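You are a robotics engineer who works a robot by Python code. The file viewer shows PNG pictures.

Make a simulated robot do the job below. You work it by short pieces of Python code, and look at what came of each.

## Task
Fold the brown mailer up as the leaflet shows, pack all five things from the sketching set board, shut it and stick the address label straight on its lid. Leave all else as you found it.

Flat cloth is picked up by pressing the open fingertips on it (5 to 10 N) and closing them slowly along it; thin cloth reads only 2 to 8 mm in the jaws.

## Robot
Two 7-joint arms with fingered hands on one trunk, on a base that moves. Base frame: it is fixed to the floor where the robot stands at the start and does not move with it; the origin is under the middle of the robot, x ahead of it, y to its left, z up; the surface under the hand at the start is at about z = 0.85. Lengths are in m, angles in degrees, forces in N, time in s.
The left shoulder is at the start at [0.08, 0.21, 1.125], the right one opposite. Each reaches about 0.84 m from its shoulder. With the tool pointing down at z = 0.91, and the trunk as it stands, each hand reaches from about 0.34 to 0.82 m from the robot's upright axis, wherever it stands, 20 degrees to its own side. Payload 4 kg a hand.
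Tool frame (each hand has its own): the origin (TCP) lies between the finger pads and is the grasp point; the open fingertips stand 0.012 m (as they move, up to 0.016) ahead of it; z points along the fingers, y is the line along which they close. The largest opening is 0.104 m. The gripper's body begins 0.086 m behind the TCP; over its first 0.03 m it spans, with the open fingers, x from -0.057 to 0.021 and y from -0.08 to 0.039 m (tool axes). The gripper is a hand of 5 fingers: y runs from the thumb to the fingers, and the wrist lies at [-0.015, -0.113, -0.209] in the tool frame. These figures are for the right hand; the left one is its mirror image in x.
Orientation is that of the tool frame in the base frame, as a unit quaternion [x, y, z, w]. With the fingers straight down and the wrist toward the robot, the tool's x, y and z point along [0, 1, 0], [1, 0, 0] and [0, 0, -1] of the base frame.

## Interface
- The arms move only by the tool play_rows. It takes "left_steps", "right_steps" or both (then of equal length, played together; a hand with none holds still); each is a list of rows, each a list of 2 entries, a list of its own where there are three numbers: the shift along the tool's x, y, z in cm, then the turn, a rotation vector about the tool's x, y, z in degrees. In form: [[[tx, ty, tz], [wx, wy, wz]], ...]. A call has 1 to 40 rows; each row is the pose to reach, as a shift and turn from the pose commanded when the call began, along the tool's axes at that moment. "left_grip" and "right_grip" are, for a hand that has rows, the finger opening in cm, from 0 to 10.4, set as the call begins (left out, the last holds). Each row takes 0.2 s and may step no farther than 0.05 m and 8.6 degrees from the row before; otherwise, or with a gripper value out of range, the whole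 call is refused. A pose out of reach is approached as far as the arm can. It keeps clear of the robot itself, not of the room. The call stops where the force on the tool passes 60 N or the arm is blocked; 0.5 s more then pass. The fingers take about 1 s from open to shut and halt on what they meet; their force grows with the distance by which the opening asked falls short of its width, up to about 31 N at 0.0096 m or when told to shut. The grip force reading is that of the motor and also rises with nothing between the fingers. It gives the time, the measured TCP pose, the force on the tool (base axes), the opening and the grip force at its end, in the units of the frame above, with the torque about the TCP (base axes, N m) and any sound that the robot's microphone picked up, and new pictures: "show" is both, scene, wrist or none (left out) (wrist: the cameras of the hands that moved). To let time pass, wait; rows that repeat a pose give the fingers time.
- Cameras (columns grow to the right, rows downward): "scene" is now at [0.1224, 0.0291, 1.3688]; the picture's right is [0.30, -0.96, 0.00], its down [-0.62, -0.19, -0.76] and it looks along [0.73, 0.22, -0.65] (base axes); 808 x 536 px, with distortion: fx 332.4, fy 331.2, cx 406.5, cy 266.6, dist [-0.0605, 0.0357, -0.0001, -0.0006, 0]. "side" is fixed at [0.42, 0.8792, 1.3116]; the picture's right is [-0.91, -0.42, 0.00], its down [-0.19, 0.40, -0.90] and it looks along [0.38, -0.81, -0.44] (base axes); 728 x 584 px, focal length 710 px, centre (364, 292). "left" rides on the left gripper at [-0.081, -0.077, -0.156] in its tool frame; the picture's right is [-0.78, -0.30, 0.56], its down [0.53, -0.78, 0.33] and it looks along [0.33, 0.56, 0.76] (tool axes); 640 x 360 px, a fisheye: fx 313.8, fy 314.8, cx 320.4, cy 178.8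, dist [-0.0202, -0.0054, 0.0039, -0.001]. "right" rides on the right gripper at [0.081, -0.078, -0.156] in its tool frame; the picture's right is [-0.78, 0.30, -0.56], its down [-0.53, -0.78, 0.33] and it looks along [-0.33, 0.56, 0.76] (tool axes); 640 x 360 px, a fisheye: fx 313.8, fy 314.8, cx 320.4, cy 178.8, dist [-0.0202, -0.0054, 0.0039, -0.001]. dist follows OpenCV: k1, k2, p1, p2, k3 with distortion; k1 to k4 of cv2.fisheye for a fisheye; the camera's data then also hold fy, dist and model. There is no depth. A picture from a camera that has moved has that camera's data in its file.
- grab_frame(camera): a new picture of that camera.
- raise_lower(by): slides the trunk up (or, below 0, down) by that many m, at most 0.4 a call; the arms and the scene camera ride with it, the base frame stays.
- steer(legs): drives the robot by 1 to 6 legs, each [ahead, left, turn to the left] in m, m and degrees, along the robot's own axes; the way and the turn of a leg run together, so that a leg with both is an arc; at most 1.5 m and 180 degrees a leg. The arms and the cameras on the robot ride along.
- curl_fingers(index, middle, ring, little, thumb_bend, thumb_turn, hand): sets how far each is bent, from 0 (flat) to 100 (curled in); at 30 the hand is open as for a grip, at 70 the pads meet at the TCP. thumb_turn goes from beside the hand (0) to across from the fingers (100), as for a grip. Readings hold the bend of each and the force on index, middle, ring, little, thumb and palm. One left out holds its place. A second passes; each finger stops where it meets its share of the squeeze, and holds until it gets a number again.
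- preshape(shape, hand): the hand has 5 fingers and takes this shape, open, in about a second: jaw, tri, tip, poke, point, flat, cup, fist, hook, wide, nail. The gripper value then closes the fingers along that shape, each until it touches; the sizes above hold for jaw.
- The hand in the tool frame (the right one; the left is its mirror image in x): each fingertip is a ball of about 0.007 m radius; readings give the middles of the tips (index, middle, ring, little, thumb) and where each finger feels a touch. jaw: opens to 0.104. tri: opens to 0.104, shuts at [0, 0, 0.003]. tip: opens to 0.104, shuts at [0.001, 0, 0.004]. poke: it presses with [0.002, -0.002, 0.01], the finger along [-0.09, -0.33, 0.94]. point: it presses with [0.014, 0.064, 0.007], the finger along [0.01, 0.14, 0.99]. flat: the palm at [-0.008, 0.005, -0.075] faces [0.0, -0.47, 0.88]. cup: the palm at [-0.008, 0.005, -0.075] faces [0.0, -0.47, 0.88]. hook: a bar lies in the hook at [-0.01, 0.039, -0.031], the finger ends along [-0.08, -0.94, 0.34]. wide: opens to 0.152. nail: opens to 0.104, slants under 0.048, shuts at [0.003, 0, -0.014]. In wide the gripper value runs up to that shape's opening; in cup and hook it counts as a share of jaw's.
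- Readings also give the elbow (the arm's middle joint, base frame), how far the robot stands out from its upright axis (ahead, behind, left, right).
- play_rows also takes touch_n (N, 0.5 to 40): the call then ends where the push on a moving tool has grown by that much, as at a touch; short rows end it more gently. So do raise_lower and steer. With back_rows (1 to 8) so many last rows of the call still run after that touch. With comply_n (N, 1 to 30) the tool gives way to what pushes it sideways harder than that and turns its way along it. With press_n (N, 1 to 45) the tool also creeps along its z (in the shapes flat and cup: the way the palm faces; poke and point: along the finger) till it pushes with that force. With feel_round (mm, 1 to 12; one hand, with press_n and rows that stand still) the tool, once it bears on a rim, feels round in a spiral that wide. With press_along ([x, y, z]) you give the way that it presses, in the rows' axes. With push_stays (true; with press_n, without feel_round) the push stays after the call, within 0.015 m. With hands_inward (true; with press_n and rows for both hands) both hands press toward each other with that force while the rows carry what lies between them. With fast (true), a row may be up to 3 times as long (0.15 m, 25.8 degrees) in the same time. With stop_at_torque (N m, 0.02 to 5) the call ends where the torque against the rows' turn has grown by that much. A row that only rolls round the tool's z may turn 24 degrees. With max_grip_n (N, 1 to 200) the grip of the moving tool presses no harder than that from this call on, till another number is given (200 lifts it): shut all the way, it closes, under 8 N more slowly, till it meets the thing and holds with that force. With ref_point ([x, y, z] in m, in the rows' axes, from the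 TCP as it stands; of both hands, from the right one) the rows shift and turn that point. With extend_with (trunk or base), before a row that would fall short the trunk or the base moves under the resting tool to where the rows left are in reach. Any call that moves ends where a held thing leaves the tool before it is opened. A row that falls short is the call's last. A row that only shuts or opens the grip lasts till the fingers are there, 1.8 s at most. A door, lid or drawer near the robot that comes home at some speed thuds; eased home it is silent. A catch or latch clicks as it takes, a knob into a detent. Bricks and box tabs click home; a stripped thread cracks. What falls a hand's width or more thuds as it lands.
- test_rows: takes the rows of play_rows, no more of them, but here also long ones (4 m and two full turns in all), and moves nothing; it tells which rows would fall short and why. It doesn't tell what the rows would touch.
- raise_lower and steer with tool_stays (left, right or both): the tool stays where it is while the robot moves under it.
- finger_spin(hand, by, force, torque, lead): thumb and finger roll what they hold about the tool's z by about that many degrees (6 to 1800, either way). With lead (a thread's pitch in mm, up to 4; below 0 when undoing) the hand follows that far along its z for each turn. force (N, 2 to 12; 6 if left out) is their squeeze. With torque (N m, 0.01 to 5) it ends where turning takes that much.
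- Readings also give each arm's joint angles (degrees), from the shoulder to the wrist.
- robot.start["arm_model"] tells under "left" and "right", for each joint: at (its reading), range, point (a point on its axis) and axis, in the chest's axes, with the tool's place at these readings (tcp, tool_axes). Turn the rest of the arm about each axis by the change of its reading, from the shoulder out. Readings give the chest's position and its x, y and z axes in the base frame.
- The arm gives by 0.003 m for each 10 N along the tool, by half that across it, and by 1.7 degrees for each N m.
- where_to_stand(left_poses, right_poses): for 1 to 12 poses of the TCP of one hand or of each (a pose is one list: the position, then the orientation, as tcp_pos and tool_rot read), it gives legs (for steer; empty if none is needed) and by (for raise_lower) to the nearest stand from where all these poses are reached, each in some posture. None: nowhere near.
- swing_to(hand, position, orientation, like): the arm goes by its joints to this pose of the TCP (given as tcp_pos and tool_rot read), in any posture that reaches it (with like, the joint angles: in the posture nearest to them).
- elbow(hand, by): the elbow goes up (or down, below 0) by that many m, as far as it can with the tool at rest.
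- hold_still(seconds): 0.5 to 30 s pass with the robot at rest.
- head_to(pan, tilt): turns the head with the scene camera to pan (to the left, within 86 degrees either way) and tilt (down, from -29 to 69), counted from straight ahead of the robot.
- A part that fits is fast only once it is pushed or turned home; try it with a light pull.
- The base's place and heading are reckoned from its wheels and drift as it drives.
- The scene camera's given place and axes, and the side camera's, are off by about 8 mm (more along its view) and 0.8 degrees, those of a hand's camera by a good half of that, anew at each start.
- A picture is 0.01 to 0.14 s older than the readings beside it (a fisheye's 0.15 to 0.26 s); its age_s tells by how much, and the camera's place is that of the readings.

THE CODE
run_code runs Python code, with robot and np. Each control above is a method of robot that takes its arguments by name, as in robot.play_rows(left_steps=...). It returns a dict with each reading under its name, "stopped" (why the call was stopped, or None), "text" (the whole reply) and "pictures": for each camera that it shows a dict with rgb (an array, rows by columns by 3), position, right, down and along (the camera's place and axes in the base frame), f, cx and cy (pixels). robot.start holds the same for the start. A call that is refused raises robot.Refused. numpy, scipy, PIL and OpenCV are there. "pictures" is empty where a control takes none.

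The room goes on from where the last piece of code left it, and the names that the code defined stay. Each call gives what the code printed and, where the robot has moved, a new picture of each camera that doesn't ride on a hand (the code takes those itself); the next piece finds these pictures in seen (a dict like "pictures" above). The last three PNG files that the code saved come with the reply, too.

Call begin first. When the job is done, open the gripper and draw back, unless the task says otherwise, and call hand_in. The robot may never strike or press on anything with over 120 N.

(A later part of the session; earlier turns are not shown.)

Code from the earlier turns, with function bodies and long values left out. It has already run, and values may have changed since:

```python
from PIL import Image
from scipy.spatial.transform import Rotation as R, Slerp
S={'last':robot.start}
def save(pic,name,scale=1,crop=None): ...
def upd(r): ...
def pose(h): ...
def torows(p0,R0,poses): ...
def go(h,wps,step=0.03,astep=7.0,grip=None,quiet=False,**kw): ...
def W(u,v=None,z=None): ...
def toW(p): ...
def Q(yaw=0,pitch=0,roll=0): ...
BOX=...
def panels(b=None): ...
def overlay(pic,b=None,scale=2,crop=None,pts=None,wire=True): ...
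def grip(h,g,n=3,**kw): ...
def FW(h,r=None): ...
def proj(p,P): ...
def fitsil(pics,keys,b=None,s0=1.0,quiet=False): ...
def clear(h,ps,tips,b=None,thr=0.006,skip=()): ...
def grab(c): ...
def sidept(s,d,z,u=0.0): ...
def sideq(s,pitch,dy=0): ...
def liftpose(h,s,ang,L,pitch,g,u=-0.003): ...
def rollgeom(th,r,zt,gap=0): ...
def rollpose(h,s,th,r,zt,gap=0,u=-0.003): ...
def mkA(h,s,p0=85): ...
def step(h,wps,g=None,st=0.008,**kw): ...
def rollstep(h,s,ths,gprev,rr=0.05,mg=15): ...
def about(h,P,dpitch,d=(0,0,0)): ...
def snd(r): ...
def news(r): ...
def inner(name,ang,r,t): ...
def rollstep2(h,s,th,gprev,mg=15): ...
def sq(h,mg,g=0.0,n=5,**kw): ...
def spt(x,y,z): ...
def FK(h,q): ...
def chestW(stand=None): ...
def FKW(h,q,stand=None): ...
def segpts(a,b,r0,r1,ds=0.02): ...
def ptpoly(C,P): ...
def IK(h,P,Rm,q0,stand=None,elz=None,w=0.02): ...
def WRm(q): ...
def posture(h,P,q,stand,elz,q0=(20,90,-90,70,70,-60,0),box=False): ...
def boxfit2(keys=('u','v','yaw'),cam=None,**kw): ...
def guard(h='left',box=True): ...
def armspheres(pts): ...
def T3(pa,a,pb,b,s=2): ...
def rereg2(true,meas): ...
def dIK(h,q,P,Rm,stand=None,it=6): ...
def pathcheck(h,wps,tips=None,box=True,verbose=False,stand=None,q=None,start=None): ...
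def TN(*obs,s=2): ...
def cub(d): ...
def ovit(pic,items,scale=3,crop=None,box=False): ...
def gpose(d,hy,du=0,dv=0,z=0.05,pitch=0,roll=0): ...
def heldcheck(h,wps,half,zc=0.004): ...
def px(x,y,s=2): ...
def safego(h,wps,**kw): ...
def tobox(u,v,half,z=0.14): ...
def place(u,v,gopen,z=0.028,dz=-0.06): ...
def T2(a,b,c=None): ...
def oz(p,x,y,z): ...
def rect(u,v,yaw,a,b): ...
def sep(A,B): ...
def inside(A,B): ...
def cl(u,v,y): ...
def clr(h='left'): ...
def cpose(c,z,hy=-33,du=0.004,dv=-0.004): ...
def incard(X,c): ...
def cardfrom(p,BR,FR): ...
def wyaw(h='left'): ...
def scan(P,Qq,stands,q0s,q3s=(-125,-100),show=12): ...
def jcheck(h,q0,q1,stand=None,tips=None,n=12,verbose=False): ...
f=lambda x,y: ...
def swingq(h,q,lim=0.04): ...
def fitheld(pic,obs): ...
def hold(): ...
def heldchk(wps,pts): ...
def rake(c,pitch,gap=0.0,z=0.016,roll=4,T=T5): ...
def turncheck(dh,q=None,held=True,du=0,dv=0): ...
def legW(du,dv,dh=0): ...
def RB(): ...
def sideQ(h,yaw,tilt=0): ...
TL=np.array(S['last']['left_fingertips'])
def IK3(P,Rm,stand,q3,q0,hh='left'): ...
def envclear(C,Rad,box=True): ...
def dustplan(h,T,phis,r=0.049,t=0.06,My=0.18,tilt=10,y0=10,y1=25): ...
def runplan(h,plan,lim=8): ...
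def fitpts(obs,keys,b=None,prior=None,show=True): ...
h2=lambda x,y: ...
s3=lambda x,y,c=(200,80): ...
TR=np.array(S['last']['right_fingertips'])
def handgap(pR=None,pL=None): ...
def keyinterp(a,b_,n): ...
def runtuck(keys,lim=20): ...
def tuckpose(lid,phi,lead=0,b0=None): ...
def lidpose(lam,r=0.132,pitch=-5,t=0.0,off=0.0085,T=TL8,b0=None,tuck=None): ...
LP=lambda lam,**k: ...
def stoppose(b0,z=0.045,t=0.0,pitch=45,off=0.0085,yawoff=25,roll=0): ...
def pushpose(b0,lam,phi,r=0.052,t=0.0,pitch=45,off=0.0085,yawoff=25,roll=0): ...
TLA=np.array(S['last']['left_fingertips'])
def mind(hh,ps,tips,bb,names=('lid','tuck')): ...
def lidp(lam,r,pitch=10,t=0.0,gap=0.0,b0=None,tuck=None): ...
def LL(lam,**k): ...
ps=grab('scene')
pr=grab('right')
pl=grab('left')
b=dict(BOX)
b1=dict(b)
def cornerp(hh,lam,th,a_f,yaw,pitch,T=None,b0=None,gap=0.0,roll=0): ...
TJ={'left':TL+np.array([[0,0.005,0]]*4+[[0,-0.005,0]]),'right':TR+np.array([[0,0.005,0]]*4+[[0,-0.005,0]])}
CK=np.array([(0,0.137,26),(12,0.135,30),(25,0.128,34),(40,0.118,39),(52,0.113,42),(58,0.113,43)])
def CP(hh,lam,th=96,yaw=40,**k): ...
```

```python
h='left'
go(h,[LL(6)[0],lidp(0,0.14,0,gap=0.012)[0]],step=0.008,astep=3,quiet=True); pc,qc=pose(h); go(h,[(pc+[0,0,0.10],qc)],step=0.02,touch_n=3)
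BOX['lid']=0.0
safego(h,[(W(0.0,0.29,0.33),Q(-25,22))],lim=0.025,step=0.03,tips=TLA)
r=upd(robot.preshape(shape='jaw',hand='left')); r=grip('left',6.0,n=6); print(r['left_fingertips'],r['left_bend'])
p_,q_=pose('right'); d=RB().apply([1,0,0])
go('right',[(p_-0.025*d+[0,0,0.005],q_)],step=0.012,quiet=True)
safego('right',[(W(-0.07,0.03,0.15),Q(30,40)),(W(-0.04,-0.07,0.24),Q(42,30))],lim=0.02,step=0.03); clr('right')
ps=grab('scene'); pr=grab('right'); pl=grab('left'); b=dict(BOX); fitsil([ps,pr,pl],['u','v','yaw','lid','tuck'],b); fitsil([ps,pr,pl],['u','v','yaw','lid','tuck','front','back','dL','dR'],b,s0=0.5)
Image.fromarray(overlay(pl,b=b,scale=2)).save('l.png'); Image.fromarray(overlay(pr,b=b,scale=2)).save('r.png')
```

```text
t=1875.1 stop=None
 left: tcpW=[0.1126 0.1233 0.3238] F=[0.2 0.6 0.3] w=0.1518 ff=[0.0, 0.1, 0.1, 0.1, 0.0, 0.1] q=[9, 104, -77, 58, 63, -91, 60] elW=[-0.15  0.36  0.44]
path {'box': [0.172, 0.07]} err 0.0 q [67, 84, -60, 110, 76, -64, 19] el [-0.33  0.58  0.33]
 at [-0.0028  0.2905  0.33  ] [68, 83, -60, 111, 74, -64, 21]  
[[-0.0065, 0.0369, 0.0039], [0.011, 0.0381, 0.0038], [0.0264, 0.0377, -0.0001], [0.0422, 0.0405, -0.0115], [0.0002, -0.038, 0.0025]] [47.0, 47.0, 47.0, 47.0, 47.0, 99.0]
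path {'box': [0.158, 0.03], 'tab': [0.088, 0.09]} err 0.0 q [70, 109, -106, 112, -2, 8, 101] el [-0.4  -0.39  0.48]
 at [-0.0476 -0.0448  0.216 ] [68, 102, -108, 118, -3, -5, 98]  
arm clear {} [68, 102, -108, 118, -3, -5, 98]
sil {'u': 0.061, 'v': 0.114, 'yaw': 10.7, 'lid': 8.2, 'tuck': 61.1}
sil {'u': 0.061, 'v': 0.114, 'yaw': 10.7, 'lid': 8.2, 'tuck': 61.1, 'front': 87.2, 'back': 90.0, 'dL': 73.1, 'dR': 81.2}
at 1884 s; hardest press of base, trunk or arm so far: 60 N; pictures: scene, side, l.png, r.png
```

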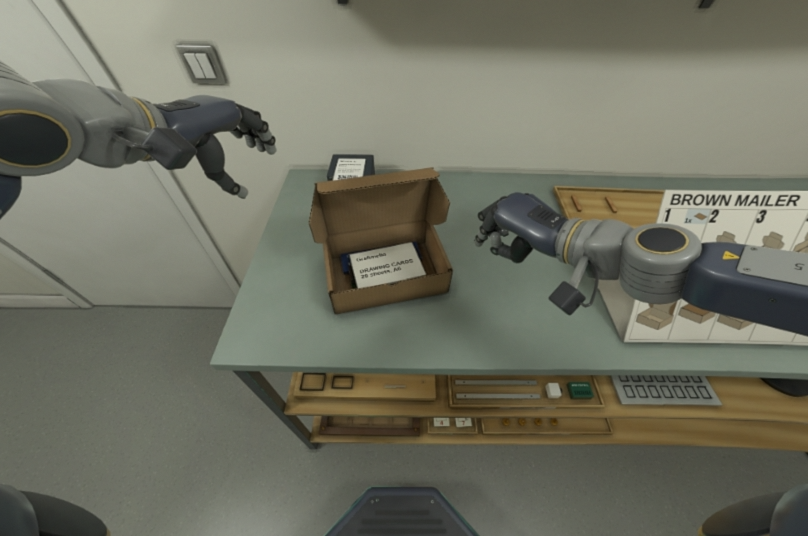

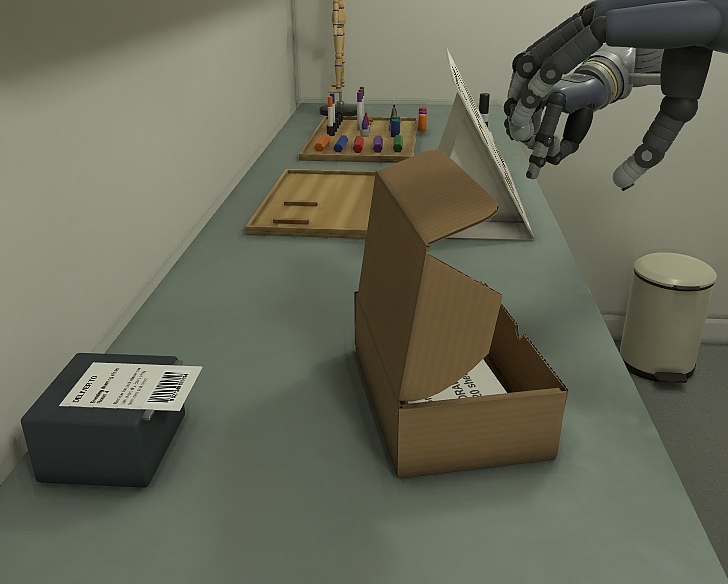

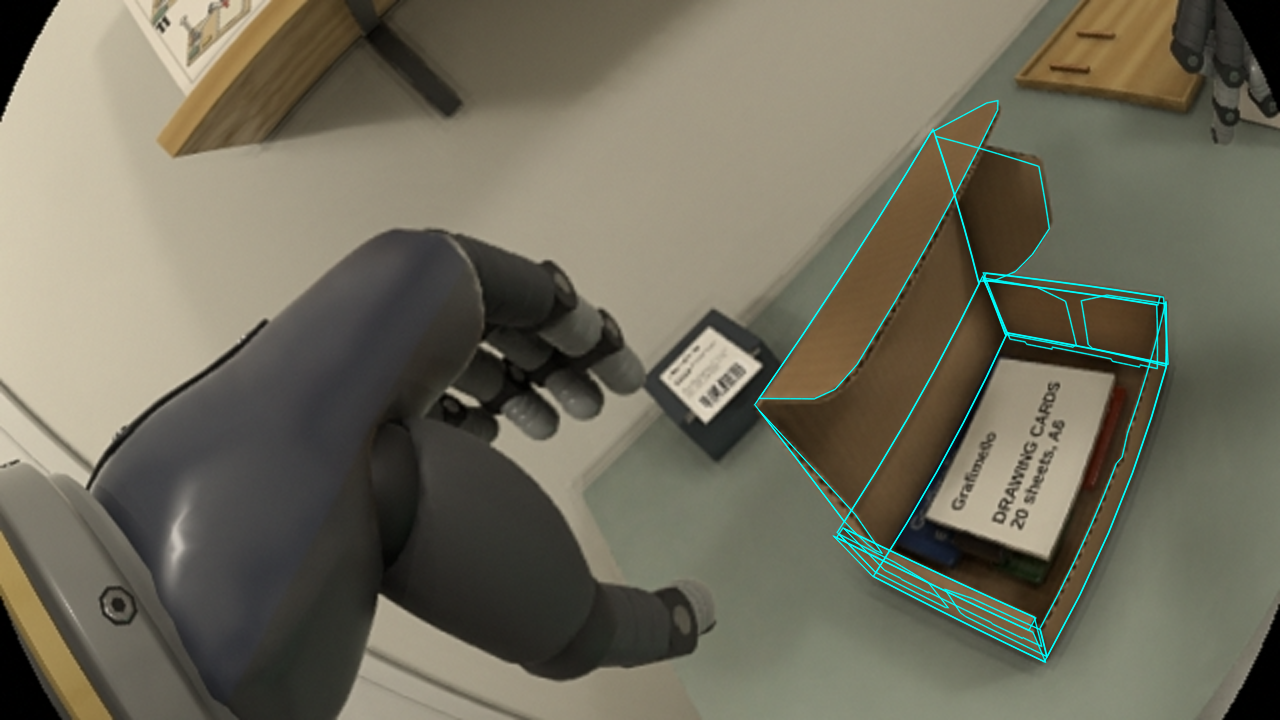

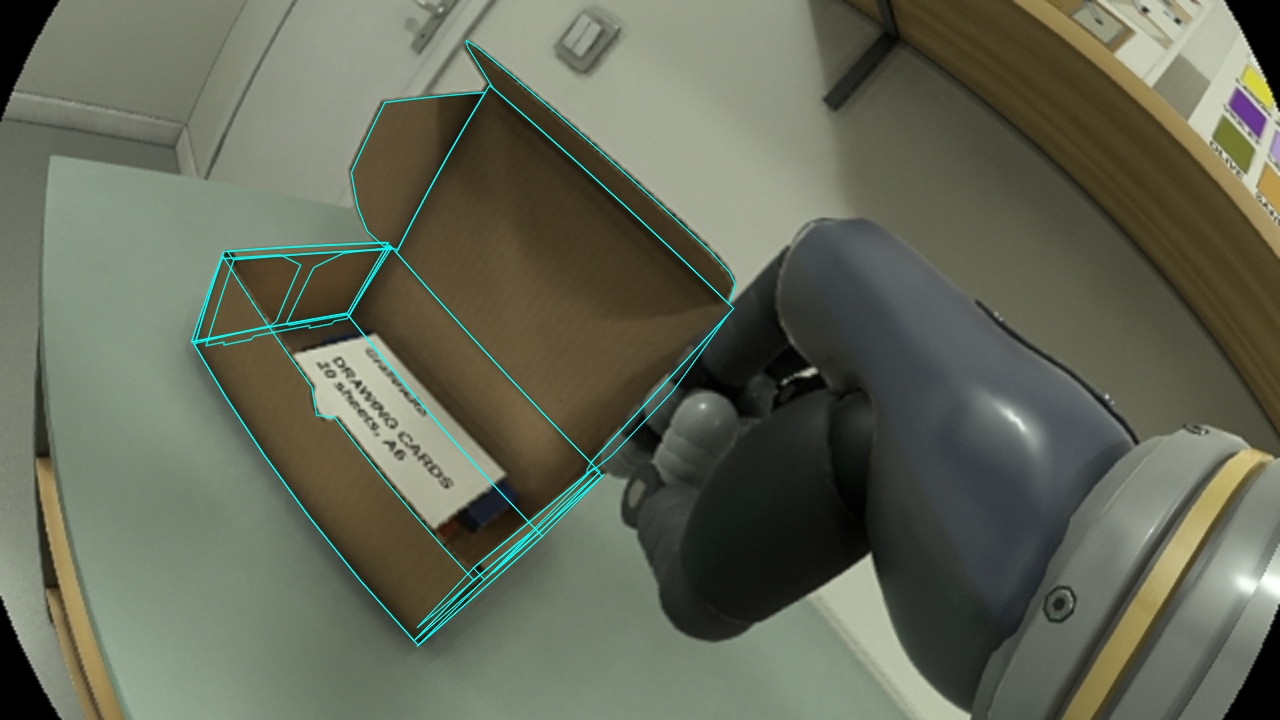

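```python
BOX.update(b); BOX['dR']=75.5
qs,e=IK('right',np.array([0.07,-0.085,0.30]),WRm(Q(50,26)),[25,75,-47,70,85,-62,-38],elz=0.28,w=0.5); print(np.round(qs),e,np.round(FKW('right',qs)[0][3],2))
c,zm=jcheck('right',S['last']['right_joint angles'],qs,verbose=True)
if c>0.05:
    swingq('right',qs); clr('right')
    r=upd(robot.preshape(shape='jaw',hand='right')); r=grip('right',6.0,n=6); print(r['right_fingertips'],r['right_bend'])
```

```text
[ 44.  74. -53.  76.  95. -66. -32.] 7.42661804276068e-07 [-0.28 -0.33  0.28]
[-0.05  -0.044  0.216]
[-0.005 -0.055  0.247]
[ 0.032 -0.071  0.274]
[ 0.061 -0.089  0.294]
[ 0.083 -0.107  0.306]
[ 0.097 -0.122  0.311]
[ 0.105 -0.13   0.309]
[ 0.107 -0.132  0.304]
[ 0.103 -0.127  0.298]
[ 0.095 -0.116  0.294]
[ 0.084 -0.101  0.294]
[ 0.07  -0.085  0.3  ]
jcheck {'box': 0.092} zmin 0.206
jcheck {'box': 0.092} zmin 0.206
t=1887.5 stop=None
 right: tcpW=[ 0.0706 -0.0854  0.2988] F=[-0.4 -0.1  0. ] w=0.0002 ff=[0.2, 0.0, 0.1, 0.1, 0.1, 0.0] q=[46, 76, -56, 77, 99, -63, -32] elW=[-0.29 -0.34  0.29]
arm clear {} [46, 76, -56, 77, 99, -63, -32]
[[0.0063, 0.0365, 0.0036], [-0.0106, 0.0366, 0.0038], [-0.0278, 0.0385, 0.0006], [-0.0425, 0.0399, -0.0117], [0.001, -0.0382, 0.0028]] [47.0, 47.0, 47.0, 47.0, 48.0, 99.0]
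at 1890 s; hardest press of base, trunk or arm so far: 60 N; pictures: scene, side
```

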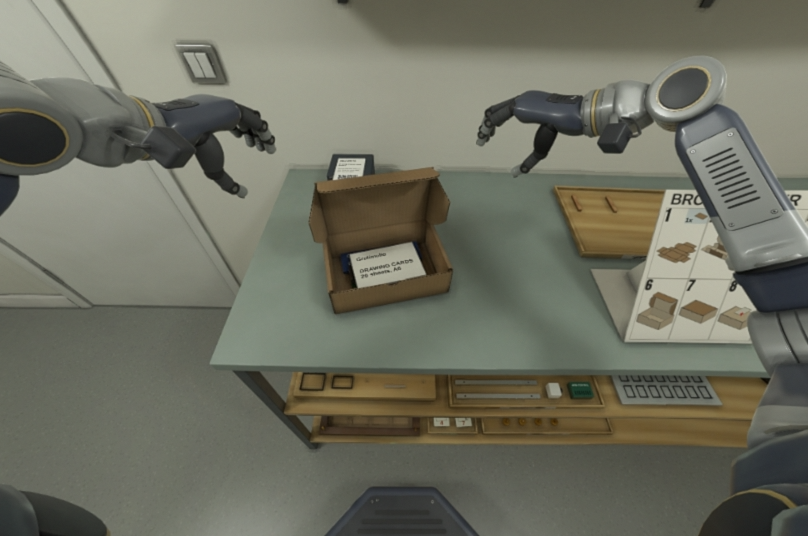

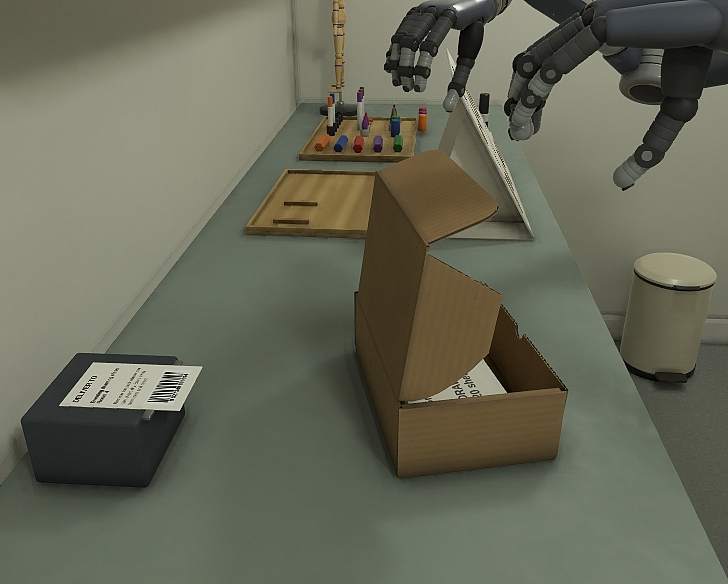

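```python
TJ={hh:np.array(S['last'][hh+'_fingertips']) for hh in ('left','right')}
for hh,s in (('left',1),('right',-1)):
    w0=CP(hh,8,73,gap=0.011)[0]; wa=(w0[0]+RB().apply([0.005,s*0.05,0.03]),w0[1])
    print(hh,[clear(hh,(wa[0]*k+w0[0]*(1-k),w0[1]),TJ[hh],BOX,thr=0.012) for k in (1,0.66,0.33,0)])
    safego(hh,[wa],lim=0.015,step=0.025)
    m,q,e=pathcheck(hh,[w0]+[CP(hh,l)[0] for l in (12,25,40,52)],box=False)
    go(hh,[w0],step=0.012,touch_n=3)
ps=grab('scene'); pr=grab('right'); pl=grab('left'); b=dict(BOX); fitsil([ps,pr,pl],['u','v','yaw','lid'],b)
Image.fromarray(overlay(pl,scale=2)).save('l.png'); Image.fromarray(overlay(pr,scale=2)).save('r.png'); Image.fromarray(overlay(ps,scale=4,crop=(260,130,510,330))).save('ov.png')
```

```text
left [[], [], [], ['lid/index2:10', 'tuck/index2:10', 'dL/thumb3:11']]
path {'box': [0.157, 0.038]} err 0.0 q [62, 68, -71, 94, 71, -44, -3] el [-0.32  0.55  0.25]
 at [0.0918 0.2963 0.23  ] [62, 68, -71, 94, 71, -44, -3]  
path {} err 0.0 q [77, 39, -95, 108, 34, -22, 6] el [-0.41  0.49  0.14]
t=1895.4 stop=None
 left: tcpW=[0.0968 0.2438 0.2029] F=[-0.4  0.8  0.4] w=0.0601 ff=[0.1, 0.0, 0.0, 0.0, 0.0, 0.0] q=[56, 64, -74, 96, 57, -41, 8] elW=[-0.3   0.53  0.24]
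right [[], [], [], ['lid/index2:11', 'tuck/index2:11']]
path {'box': [0.158, 0.039]} err 0.0 q [30, 72, -56, 55, 99, -55, -48] el [-0.24 -0.28  0.27]
 at [ 0.1567 -0.043   0.2327] [30, 72, -54, 56, 98, -56, -48]  
path {} err 0.0 q [44, 41, -62, 82, 94, -41, -58] el [-0.35 -0.26  0.14]
t=1900.0 stop=None
 right: tcpW=[0.1409 0.0051 0.2027] F=[ 0.4  0.5 -0.2] w=0.0593 ff=[0.0, 0.0, 0.0, 0.1, 0.0, 0.0] q=[29, 67, -59, 63, 93, -49, -42] elW=[-0.24 -0.27  0.25]
sil {'u': 0.06, 'v': 0.114, 'yaw': 10.5, 'lid': 7.5}
at 1900 s; hardest press of base, trunk or arm so far: 60 N; pictures: scene, side, l.png, r.png, ov.png
```

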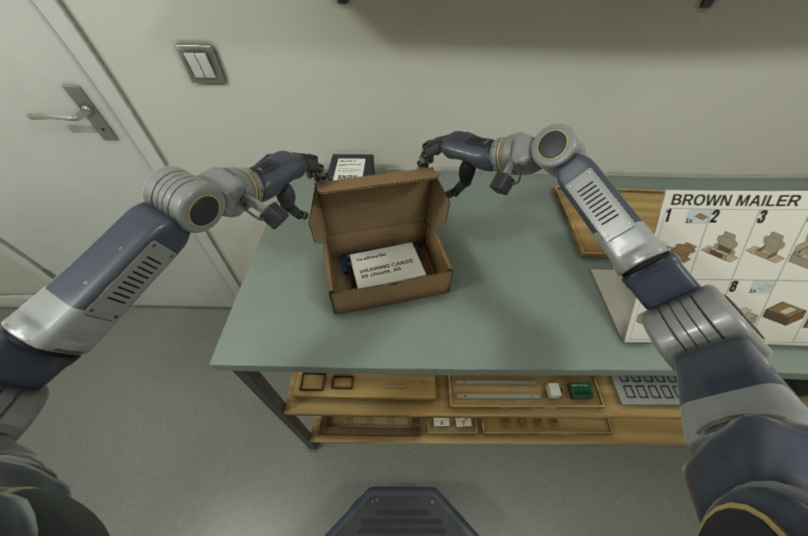

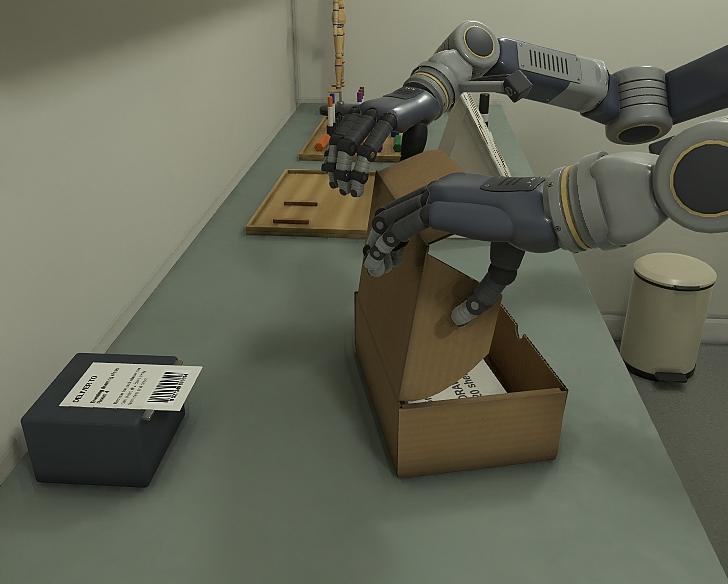

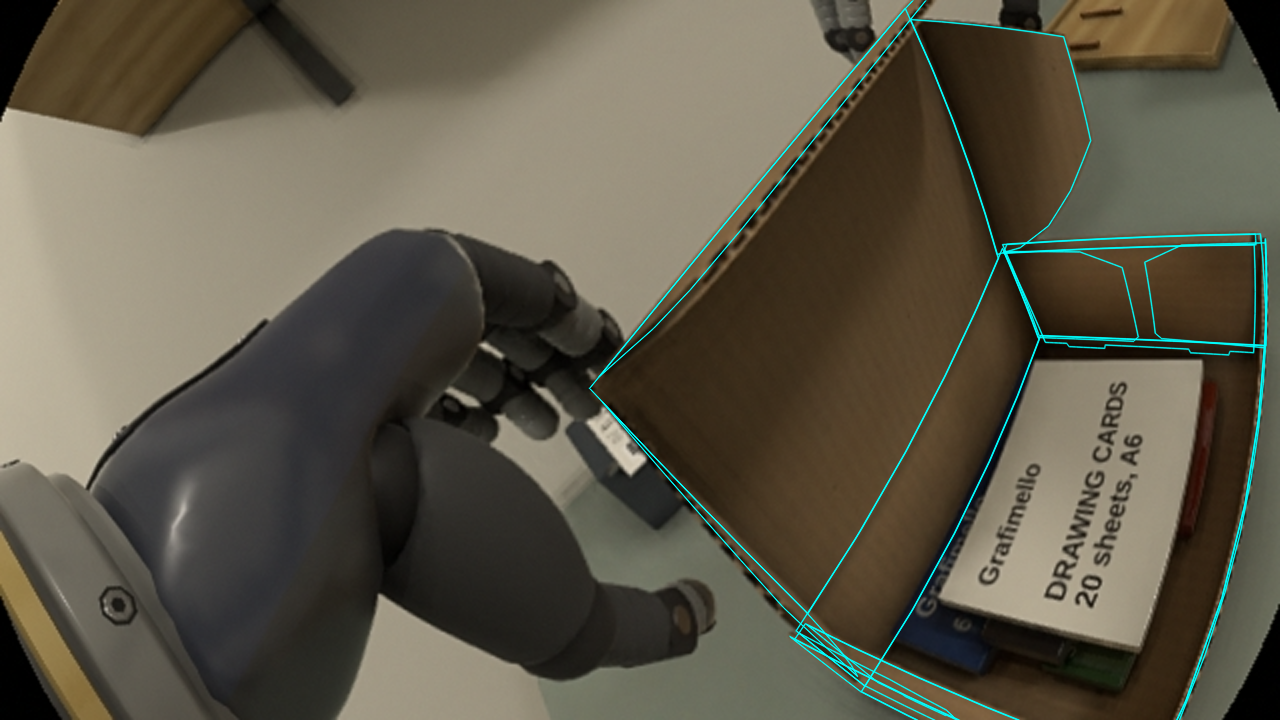

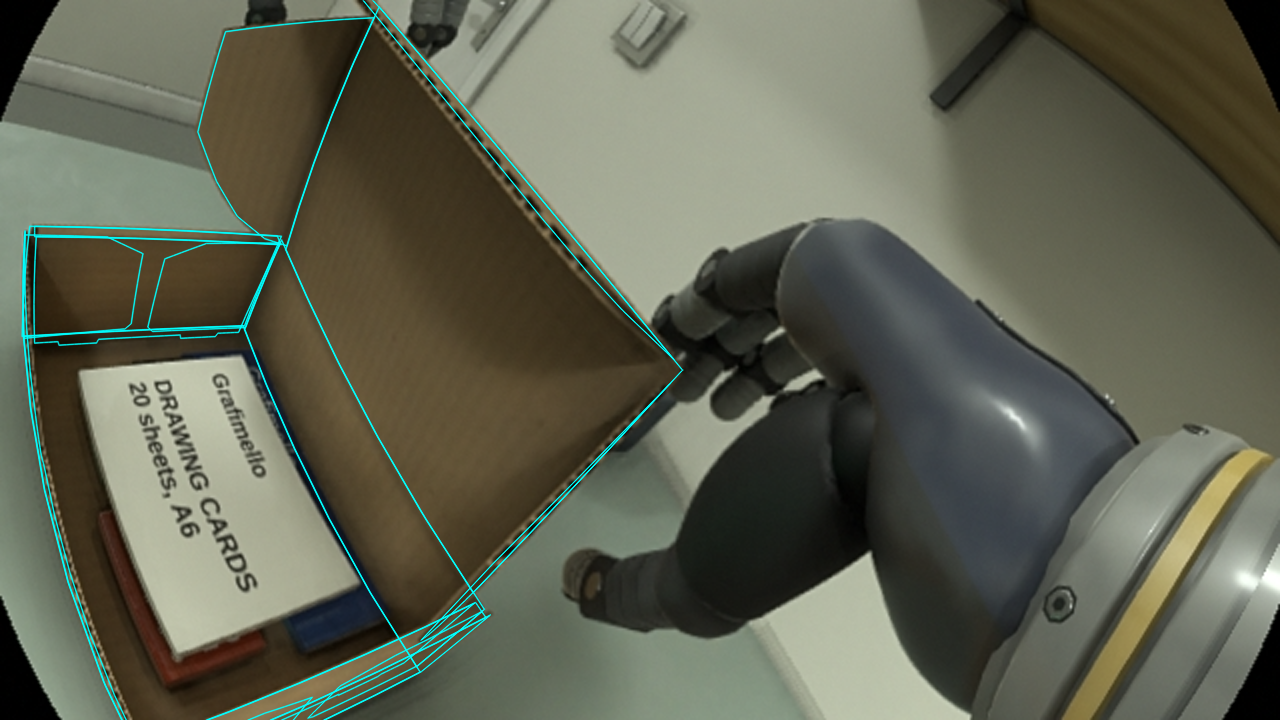

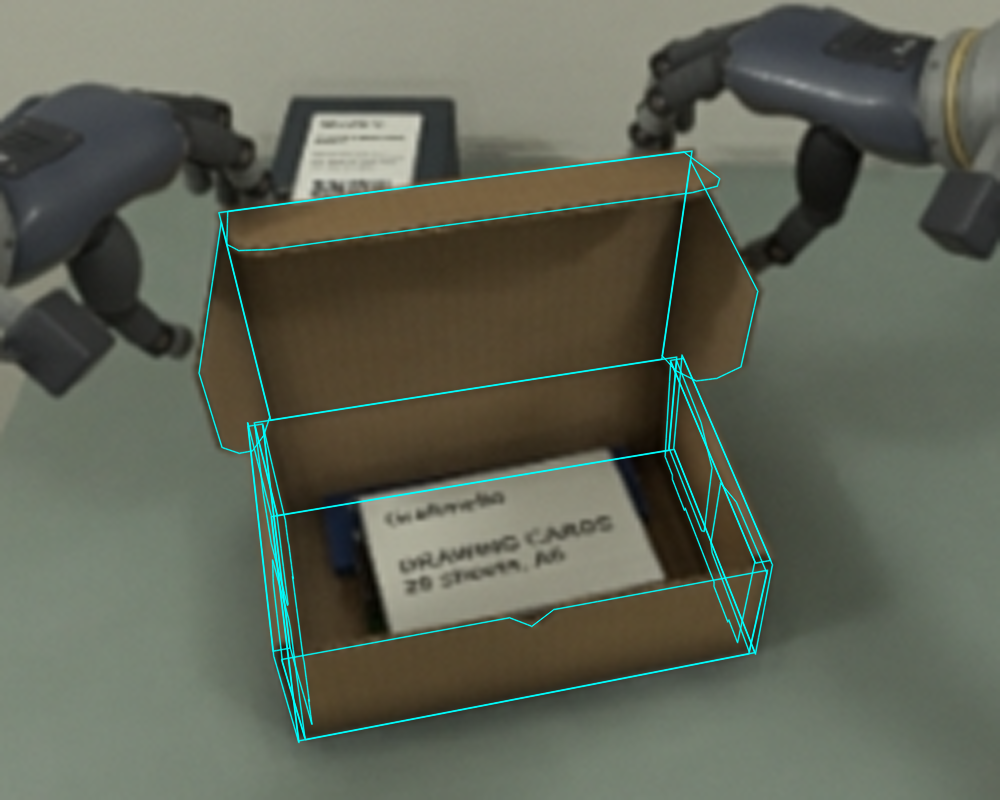

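```python
def go2(wl,wr,step=0.005,astep=3,hold=2,**kw):
    P={'left':pose('left'),'right':pose('right')}; Wp={'left':wl,'right':wr}
    n=max(1,*[int(np.ceil(max(np.linalg.norm(Wp[k][0]-P[k][0])/step,np.degrees((P[k][1].inv()*Wp[k][1]).magnitude())/astep))) for k in P]); a={}
    for k in P:
        p0,R0=P[k]; rv=(R0.inv()*Wp[k][1]).as_rotvec()
        rows=torows(p0,R0,[(p0+(Wp[k][0]-p0)*i/n,R0*R.from_rotvec(rv*i/n)) for i in range(1,n+1)]); a[k+'_steps']=rows+[rows[-1]]*hold
    return upd(robot.play_rows(**a,**kw))
def FB(hh): return np.round(R.from_euler('z',-BOX['yaw'],degrees=True).apply(FW(hh)),1)
def run2(keys,lim=5):
    for lam,th in keys:
        r=go2(CP('left',lam,th)[0],CP('right',lam,th)[0]); ff=lambda k:np.array(r[k+'_finger forces'])[[0,1,4]].tolist()
        print(lam,th,'L',FB('left'),ff('left'),'R',FB('right'),ff('right'),r['stopped'] or '',r.get('heard') or '')
        if r['stopped'] or max(np.linalg.norm(FB('left')),np.linalg.norm(FB('right')))>lim: print('ABORT'); return False
    return True
BOX.update(u=0.0605,yaw=10.6)
ok=run2([(7,76),(9,85),(12,94),(17,94),(21,94),(25,94),(30,94)])
ps=grab('scene'); pr=grab('right'); pl=grab('left'); b=dict(BOX); b.update(lid=30,dL=92,dR=92); fitsil([ps,pr,pl],['u','v','yaw','lid','dL','dR'],b)
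Image.fromarray(overlay(pl,b=b,scale=2)).save('l.png'); Image.fromarray(overlay(pr,b=b,scale=2)).save('r.png'); save(ps,'ov.png',4,(260,130,510,330))
```

```text
7 76 L [0.2 0.3 0.3] [0.0, 0.0, 0.4] R [-0.2  0.2 -0.1] [0.1, 0.1, 0.0]  
9 85 L [0.6 0.8 0.2] [0.1, 0.1, 1.0] R [ 0.1 -0.9 -0.2] [0.0, 0.1, 0.7]  
12 94 L [0.7 1.  0.4] [0.0, 0.1, 1.0] R [ 0.3 -1.2 -0.3] [0.0, 0.0, 0.8]  
17 94 L [ 0.7  0.7 -0.4] [0.2, 0.0, 0.8] R [ 0.5 -0.4  0.6] [0.7, 0.0, 0.7]  
21 94 L [0.5 1.  0.3] [0.5, 0.1, 1.2] R [ 0.7 -0.7  0.6] [0.5, 0.0, 0.8]  
25 94 L [0.3 0.5 0.9] [1.0, 0.0, 0.8] R [ 0.7 -1.1  0.4] [0.3, 0.0, 1.0]  
30 94 L [0.3 1.1 1. ] [0.5, 0.0, 1.1] R [ 1.  -1.1  1.1] [1.3, 0.0, 1.0]  
sil {'u': 0.0585, 'v': 0.114, 'yaw': 10.8, 'lid': 27.8, 'dL': 89.0, 'dR': 89.0}
at 1909 s; hardest press of base, trunk or arm so far: 60 N; pictures: scene, side, l.png, r.png, ov.png
```

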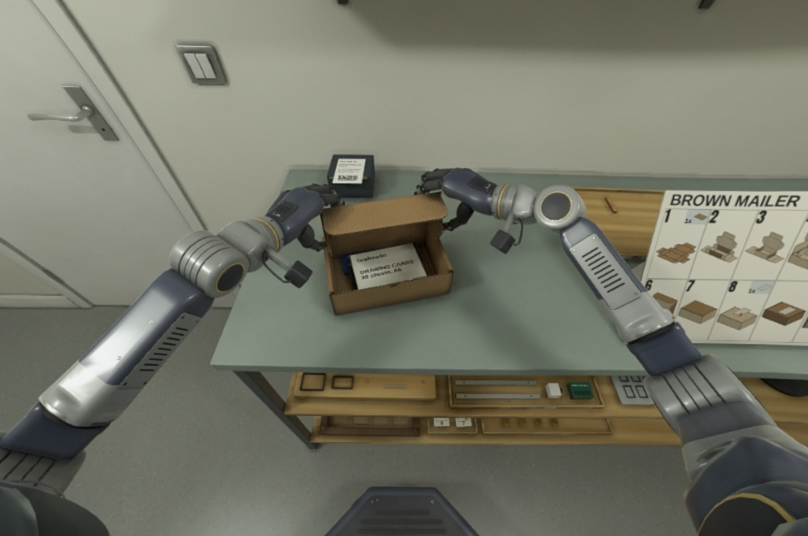

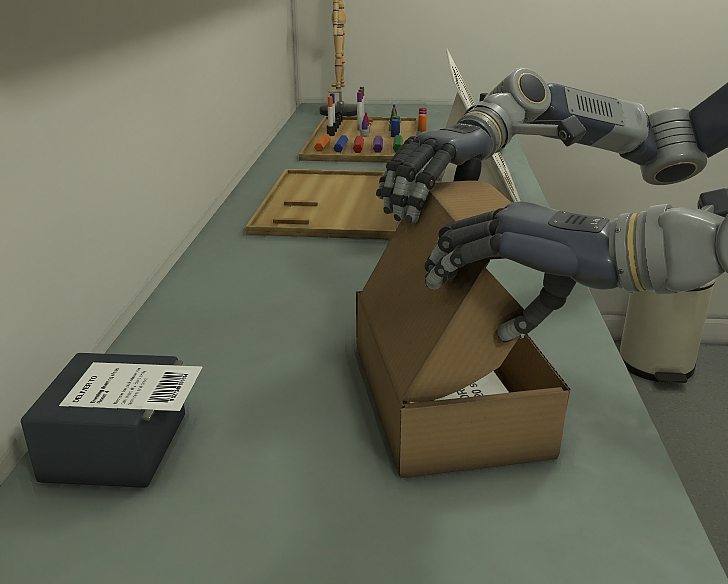

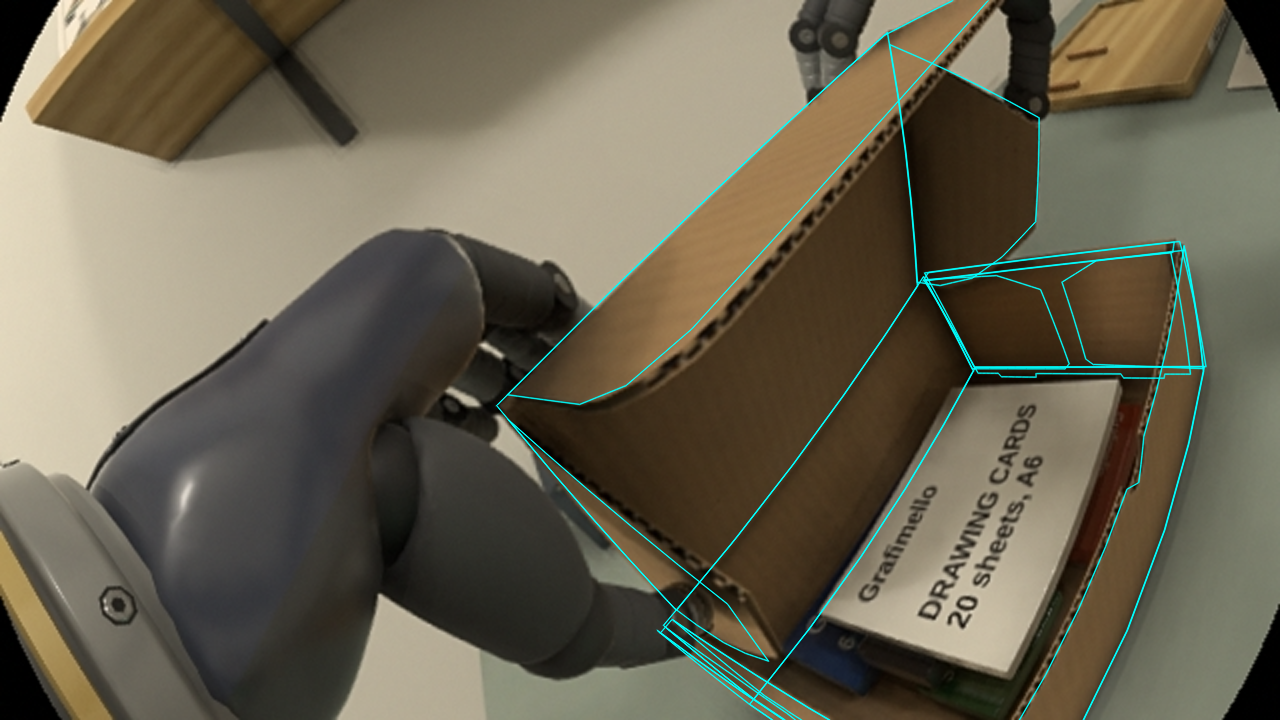

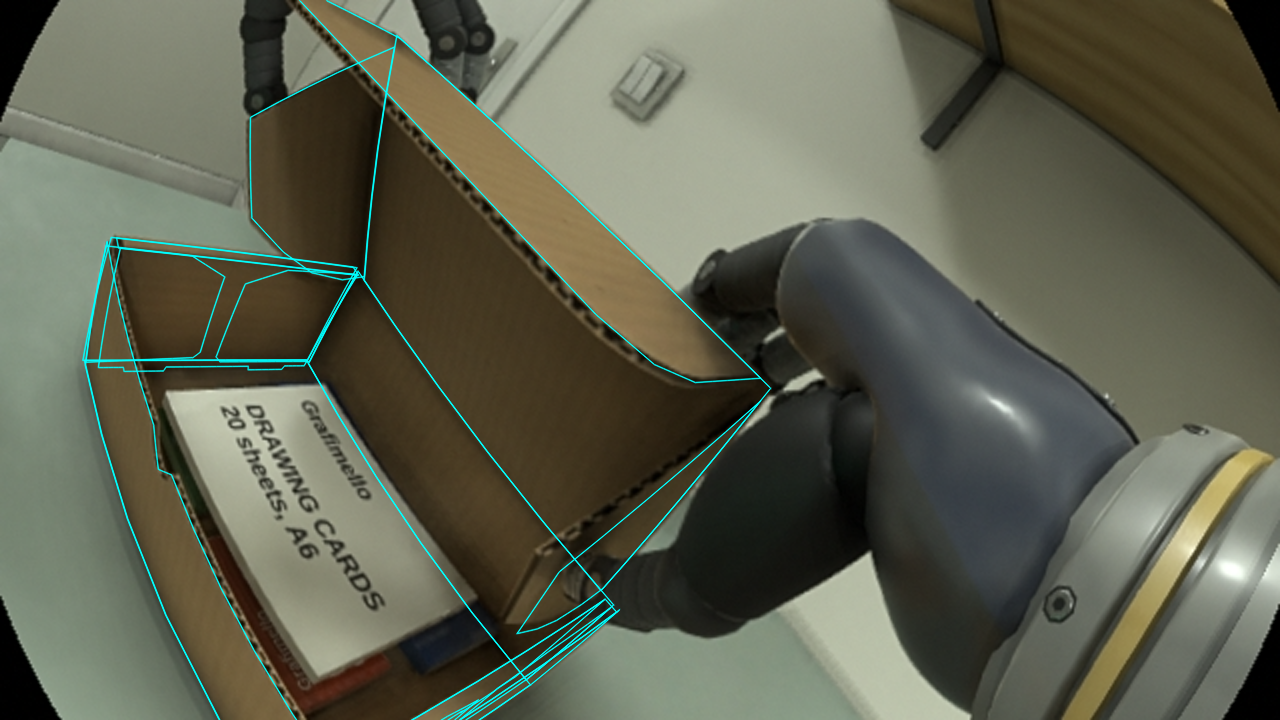

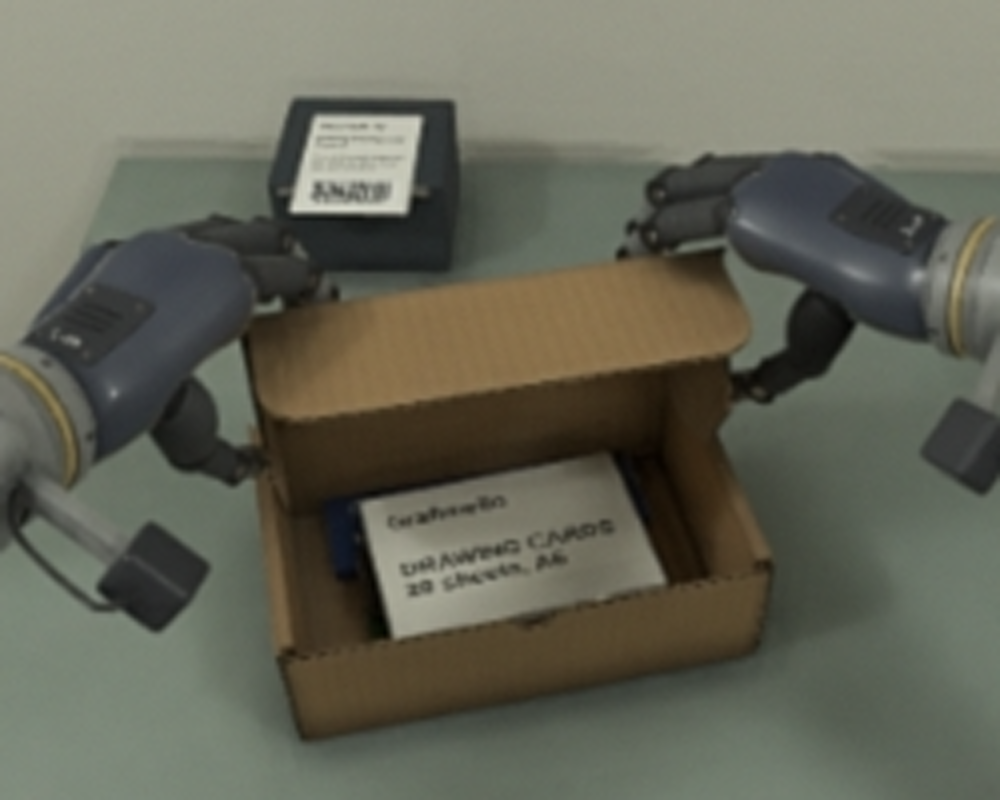

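```python
BOX.update(u=0.0585,yaw=10.7)
ok=run2([(35,93),(40,93),(45,92),(49,92),(53,91)])
print(cornerp.info)
ps=grab('scene'); pr=grab('right'); pl=grab('left'); b=dict(BOX); b.update(lid=52,dL=89,dR=89); fitsil([ps,pr,pl],['u','v','yaw','lid','tuck'],b)
Image.fromarray(overlay(pl,b=b,scale=2)).save('l.png'); Image.fromarray(overlay(pr,b=b,scale=2)).save('r.png'); save(ps,'ov.png',4,(260,130,510,330))
```

```text
35 93 L [0.5 0.5 0.4] [0.3, 0.0, 0.7] R [ 0.8 -0.1  1.7] [2.0, 0.1, 0.7]  
40 93 L [ 0.3  1.3 -0.3] [0.0, 0.1, 0.6] R [ 1.2 -0.6  2.6] [2.0, 0.0, 0.8]  
45 92 L [ 0.   0.7 -0.5] [0.0, 0.0, 0.7] R [ 1.1 -0.7  2.6] [2.4, 0.0, 0.7]  
49 92 L [0.3 0.6 0.2] [0.0, 0.0, 0.7] R [ 0.8 -0.6  2.2] [2.0, 0.0, 1.0]  
53 91 L [-0.7  0.1 -0.1] [0.0, 0.0, 0.1] R [0.8 0.2 2.4] [2.1, 0.0, 0.8]  
(array([ 0.113, -0.08 , -0.009]), array([ 0.055,  0.115, -0.009]))
sil {'u': 0.0555, 'v': 0.112, 'yaw': 10.5, 'lid': 53.5, 'tuck': 63.4}
at 1916 s; hardest press of base, trunk or arm so far: 60 N; pictures: scene, side, l.png, r.png, ov.png
```

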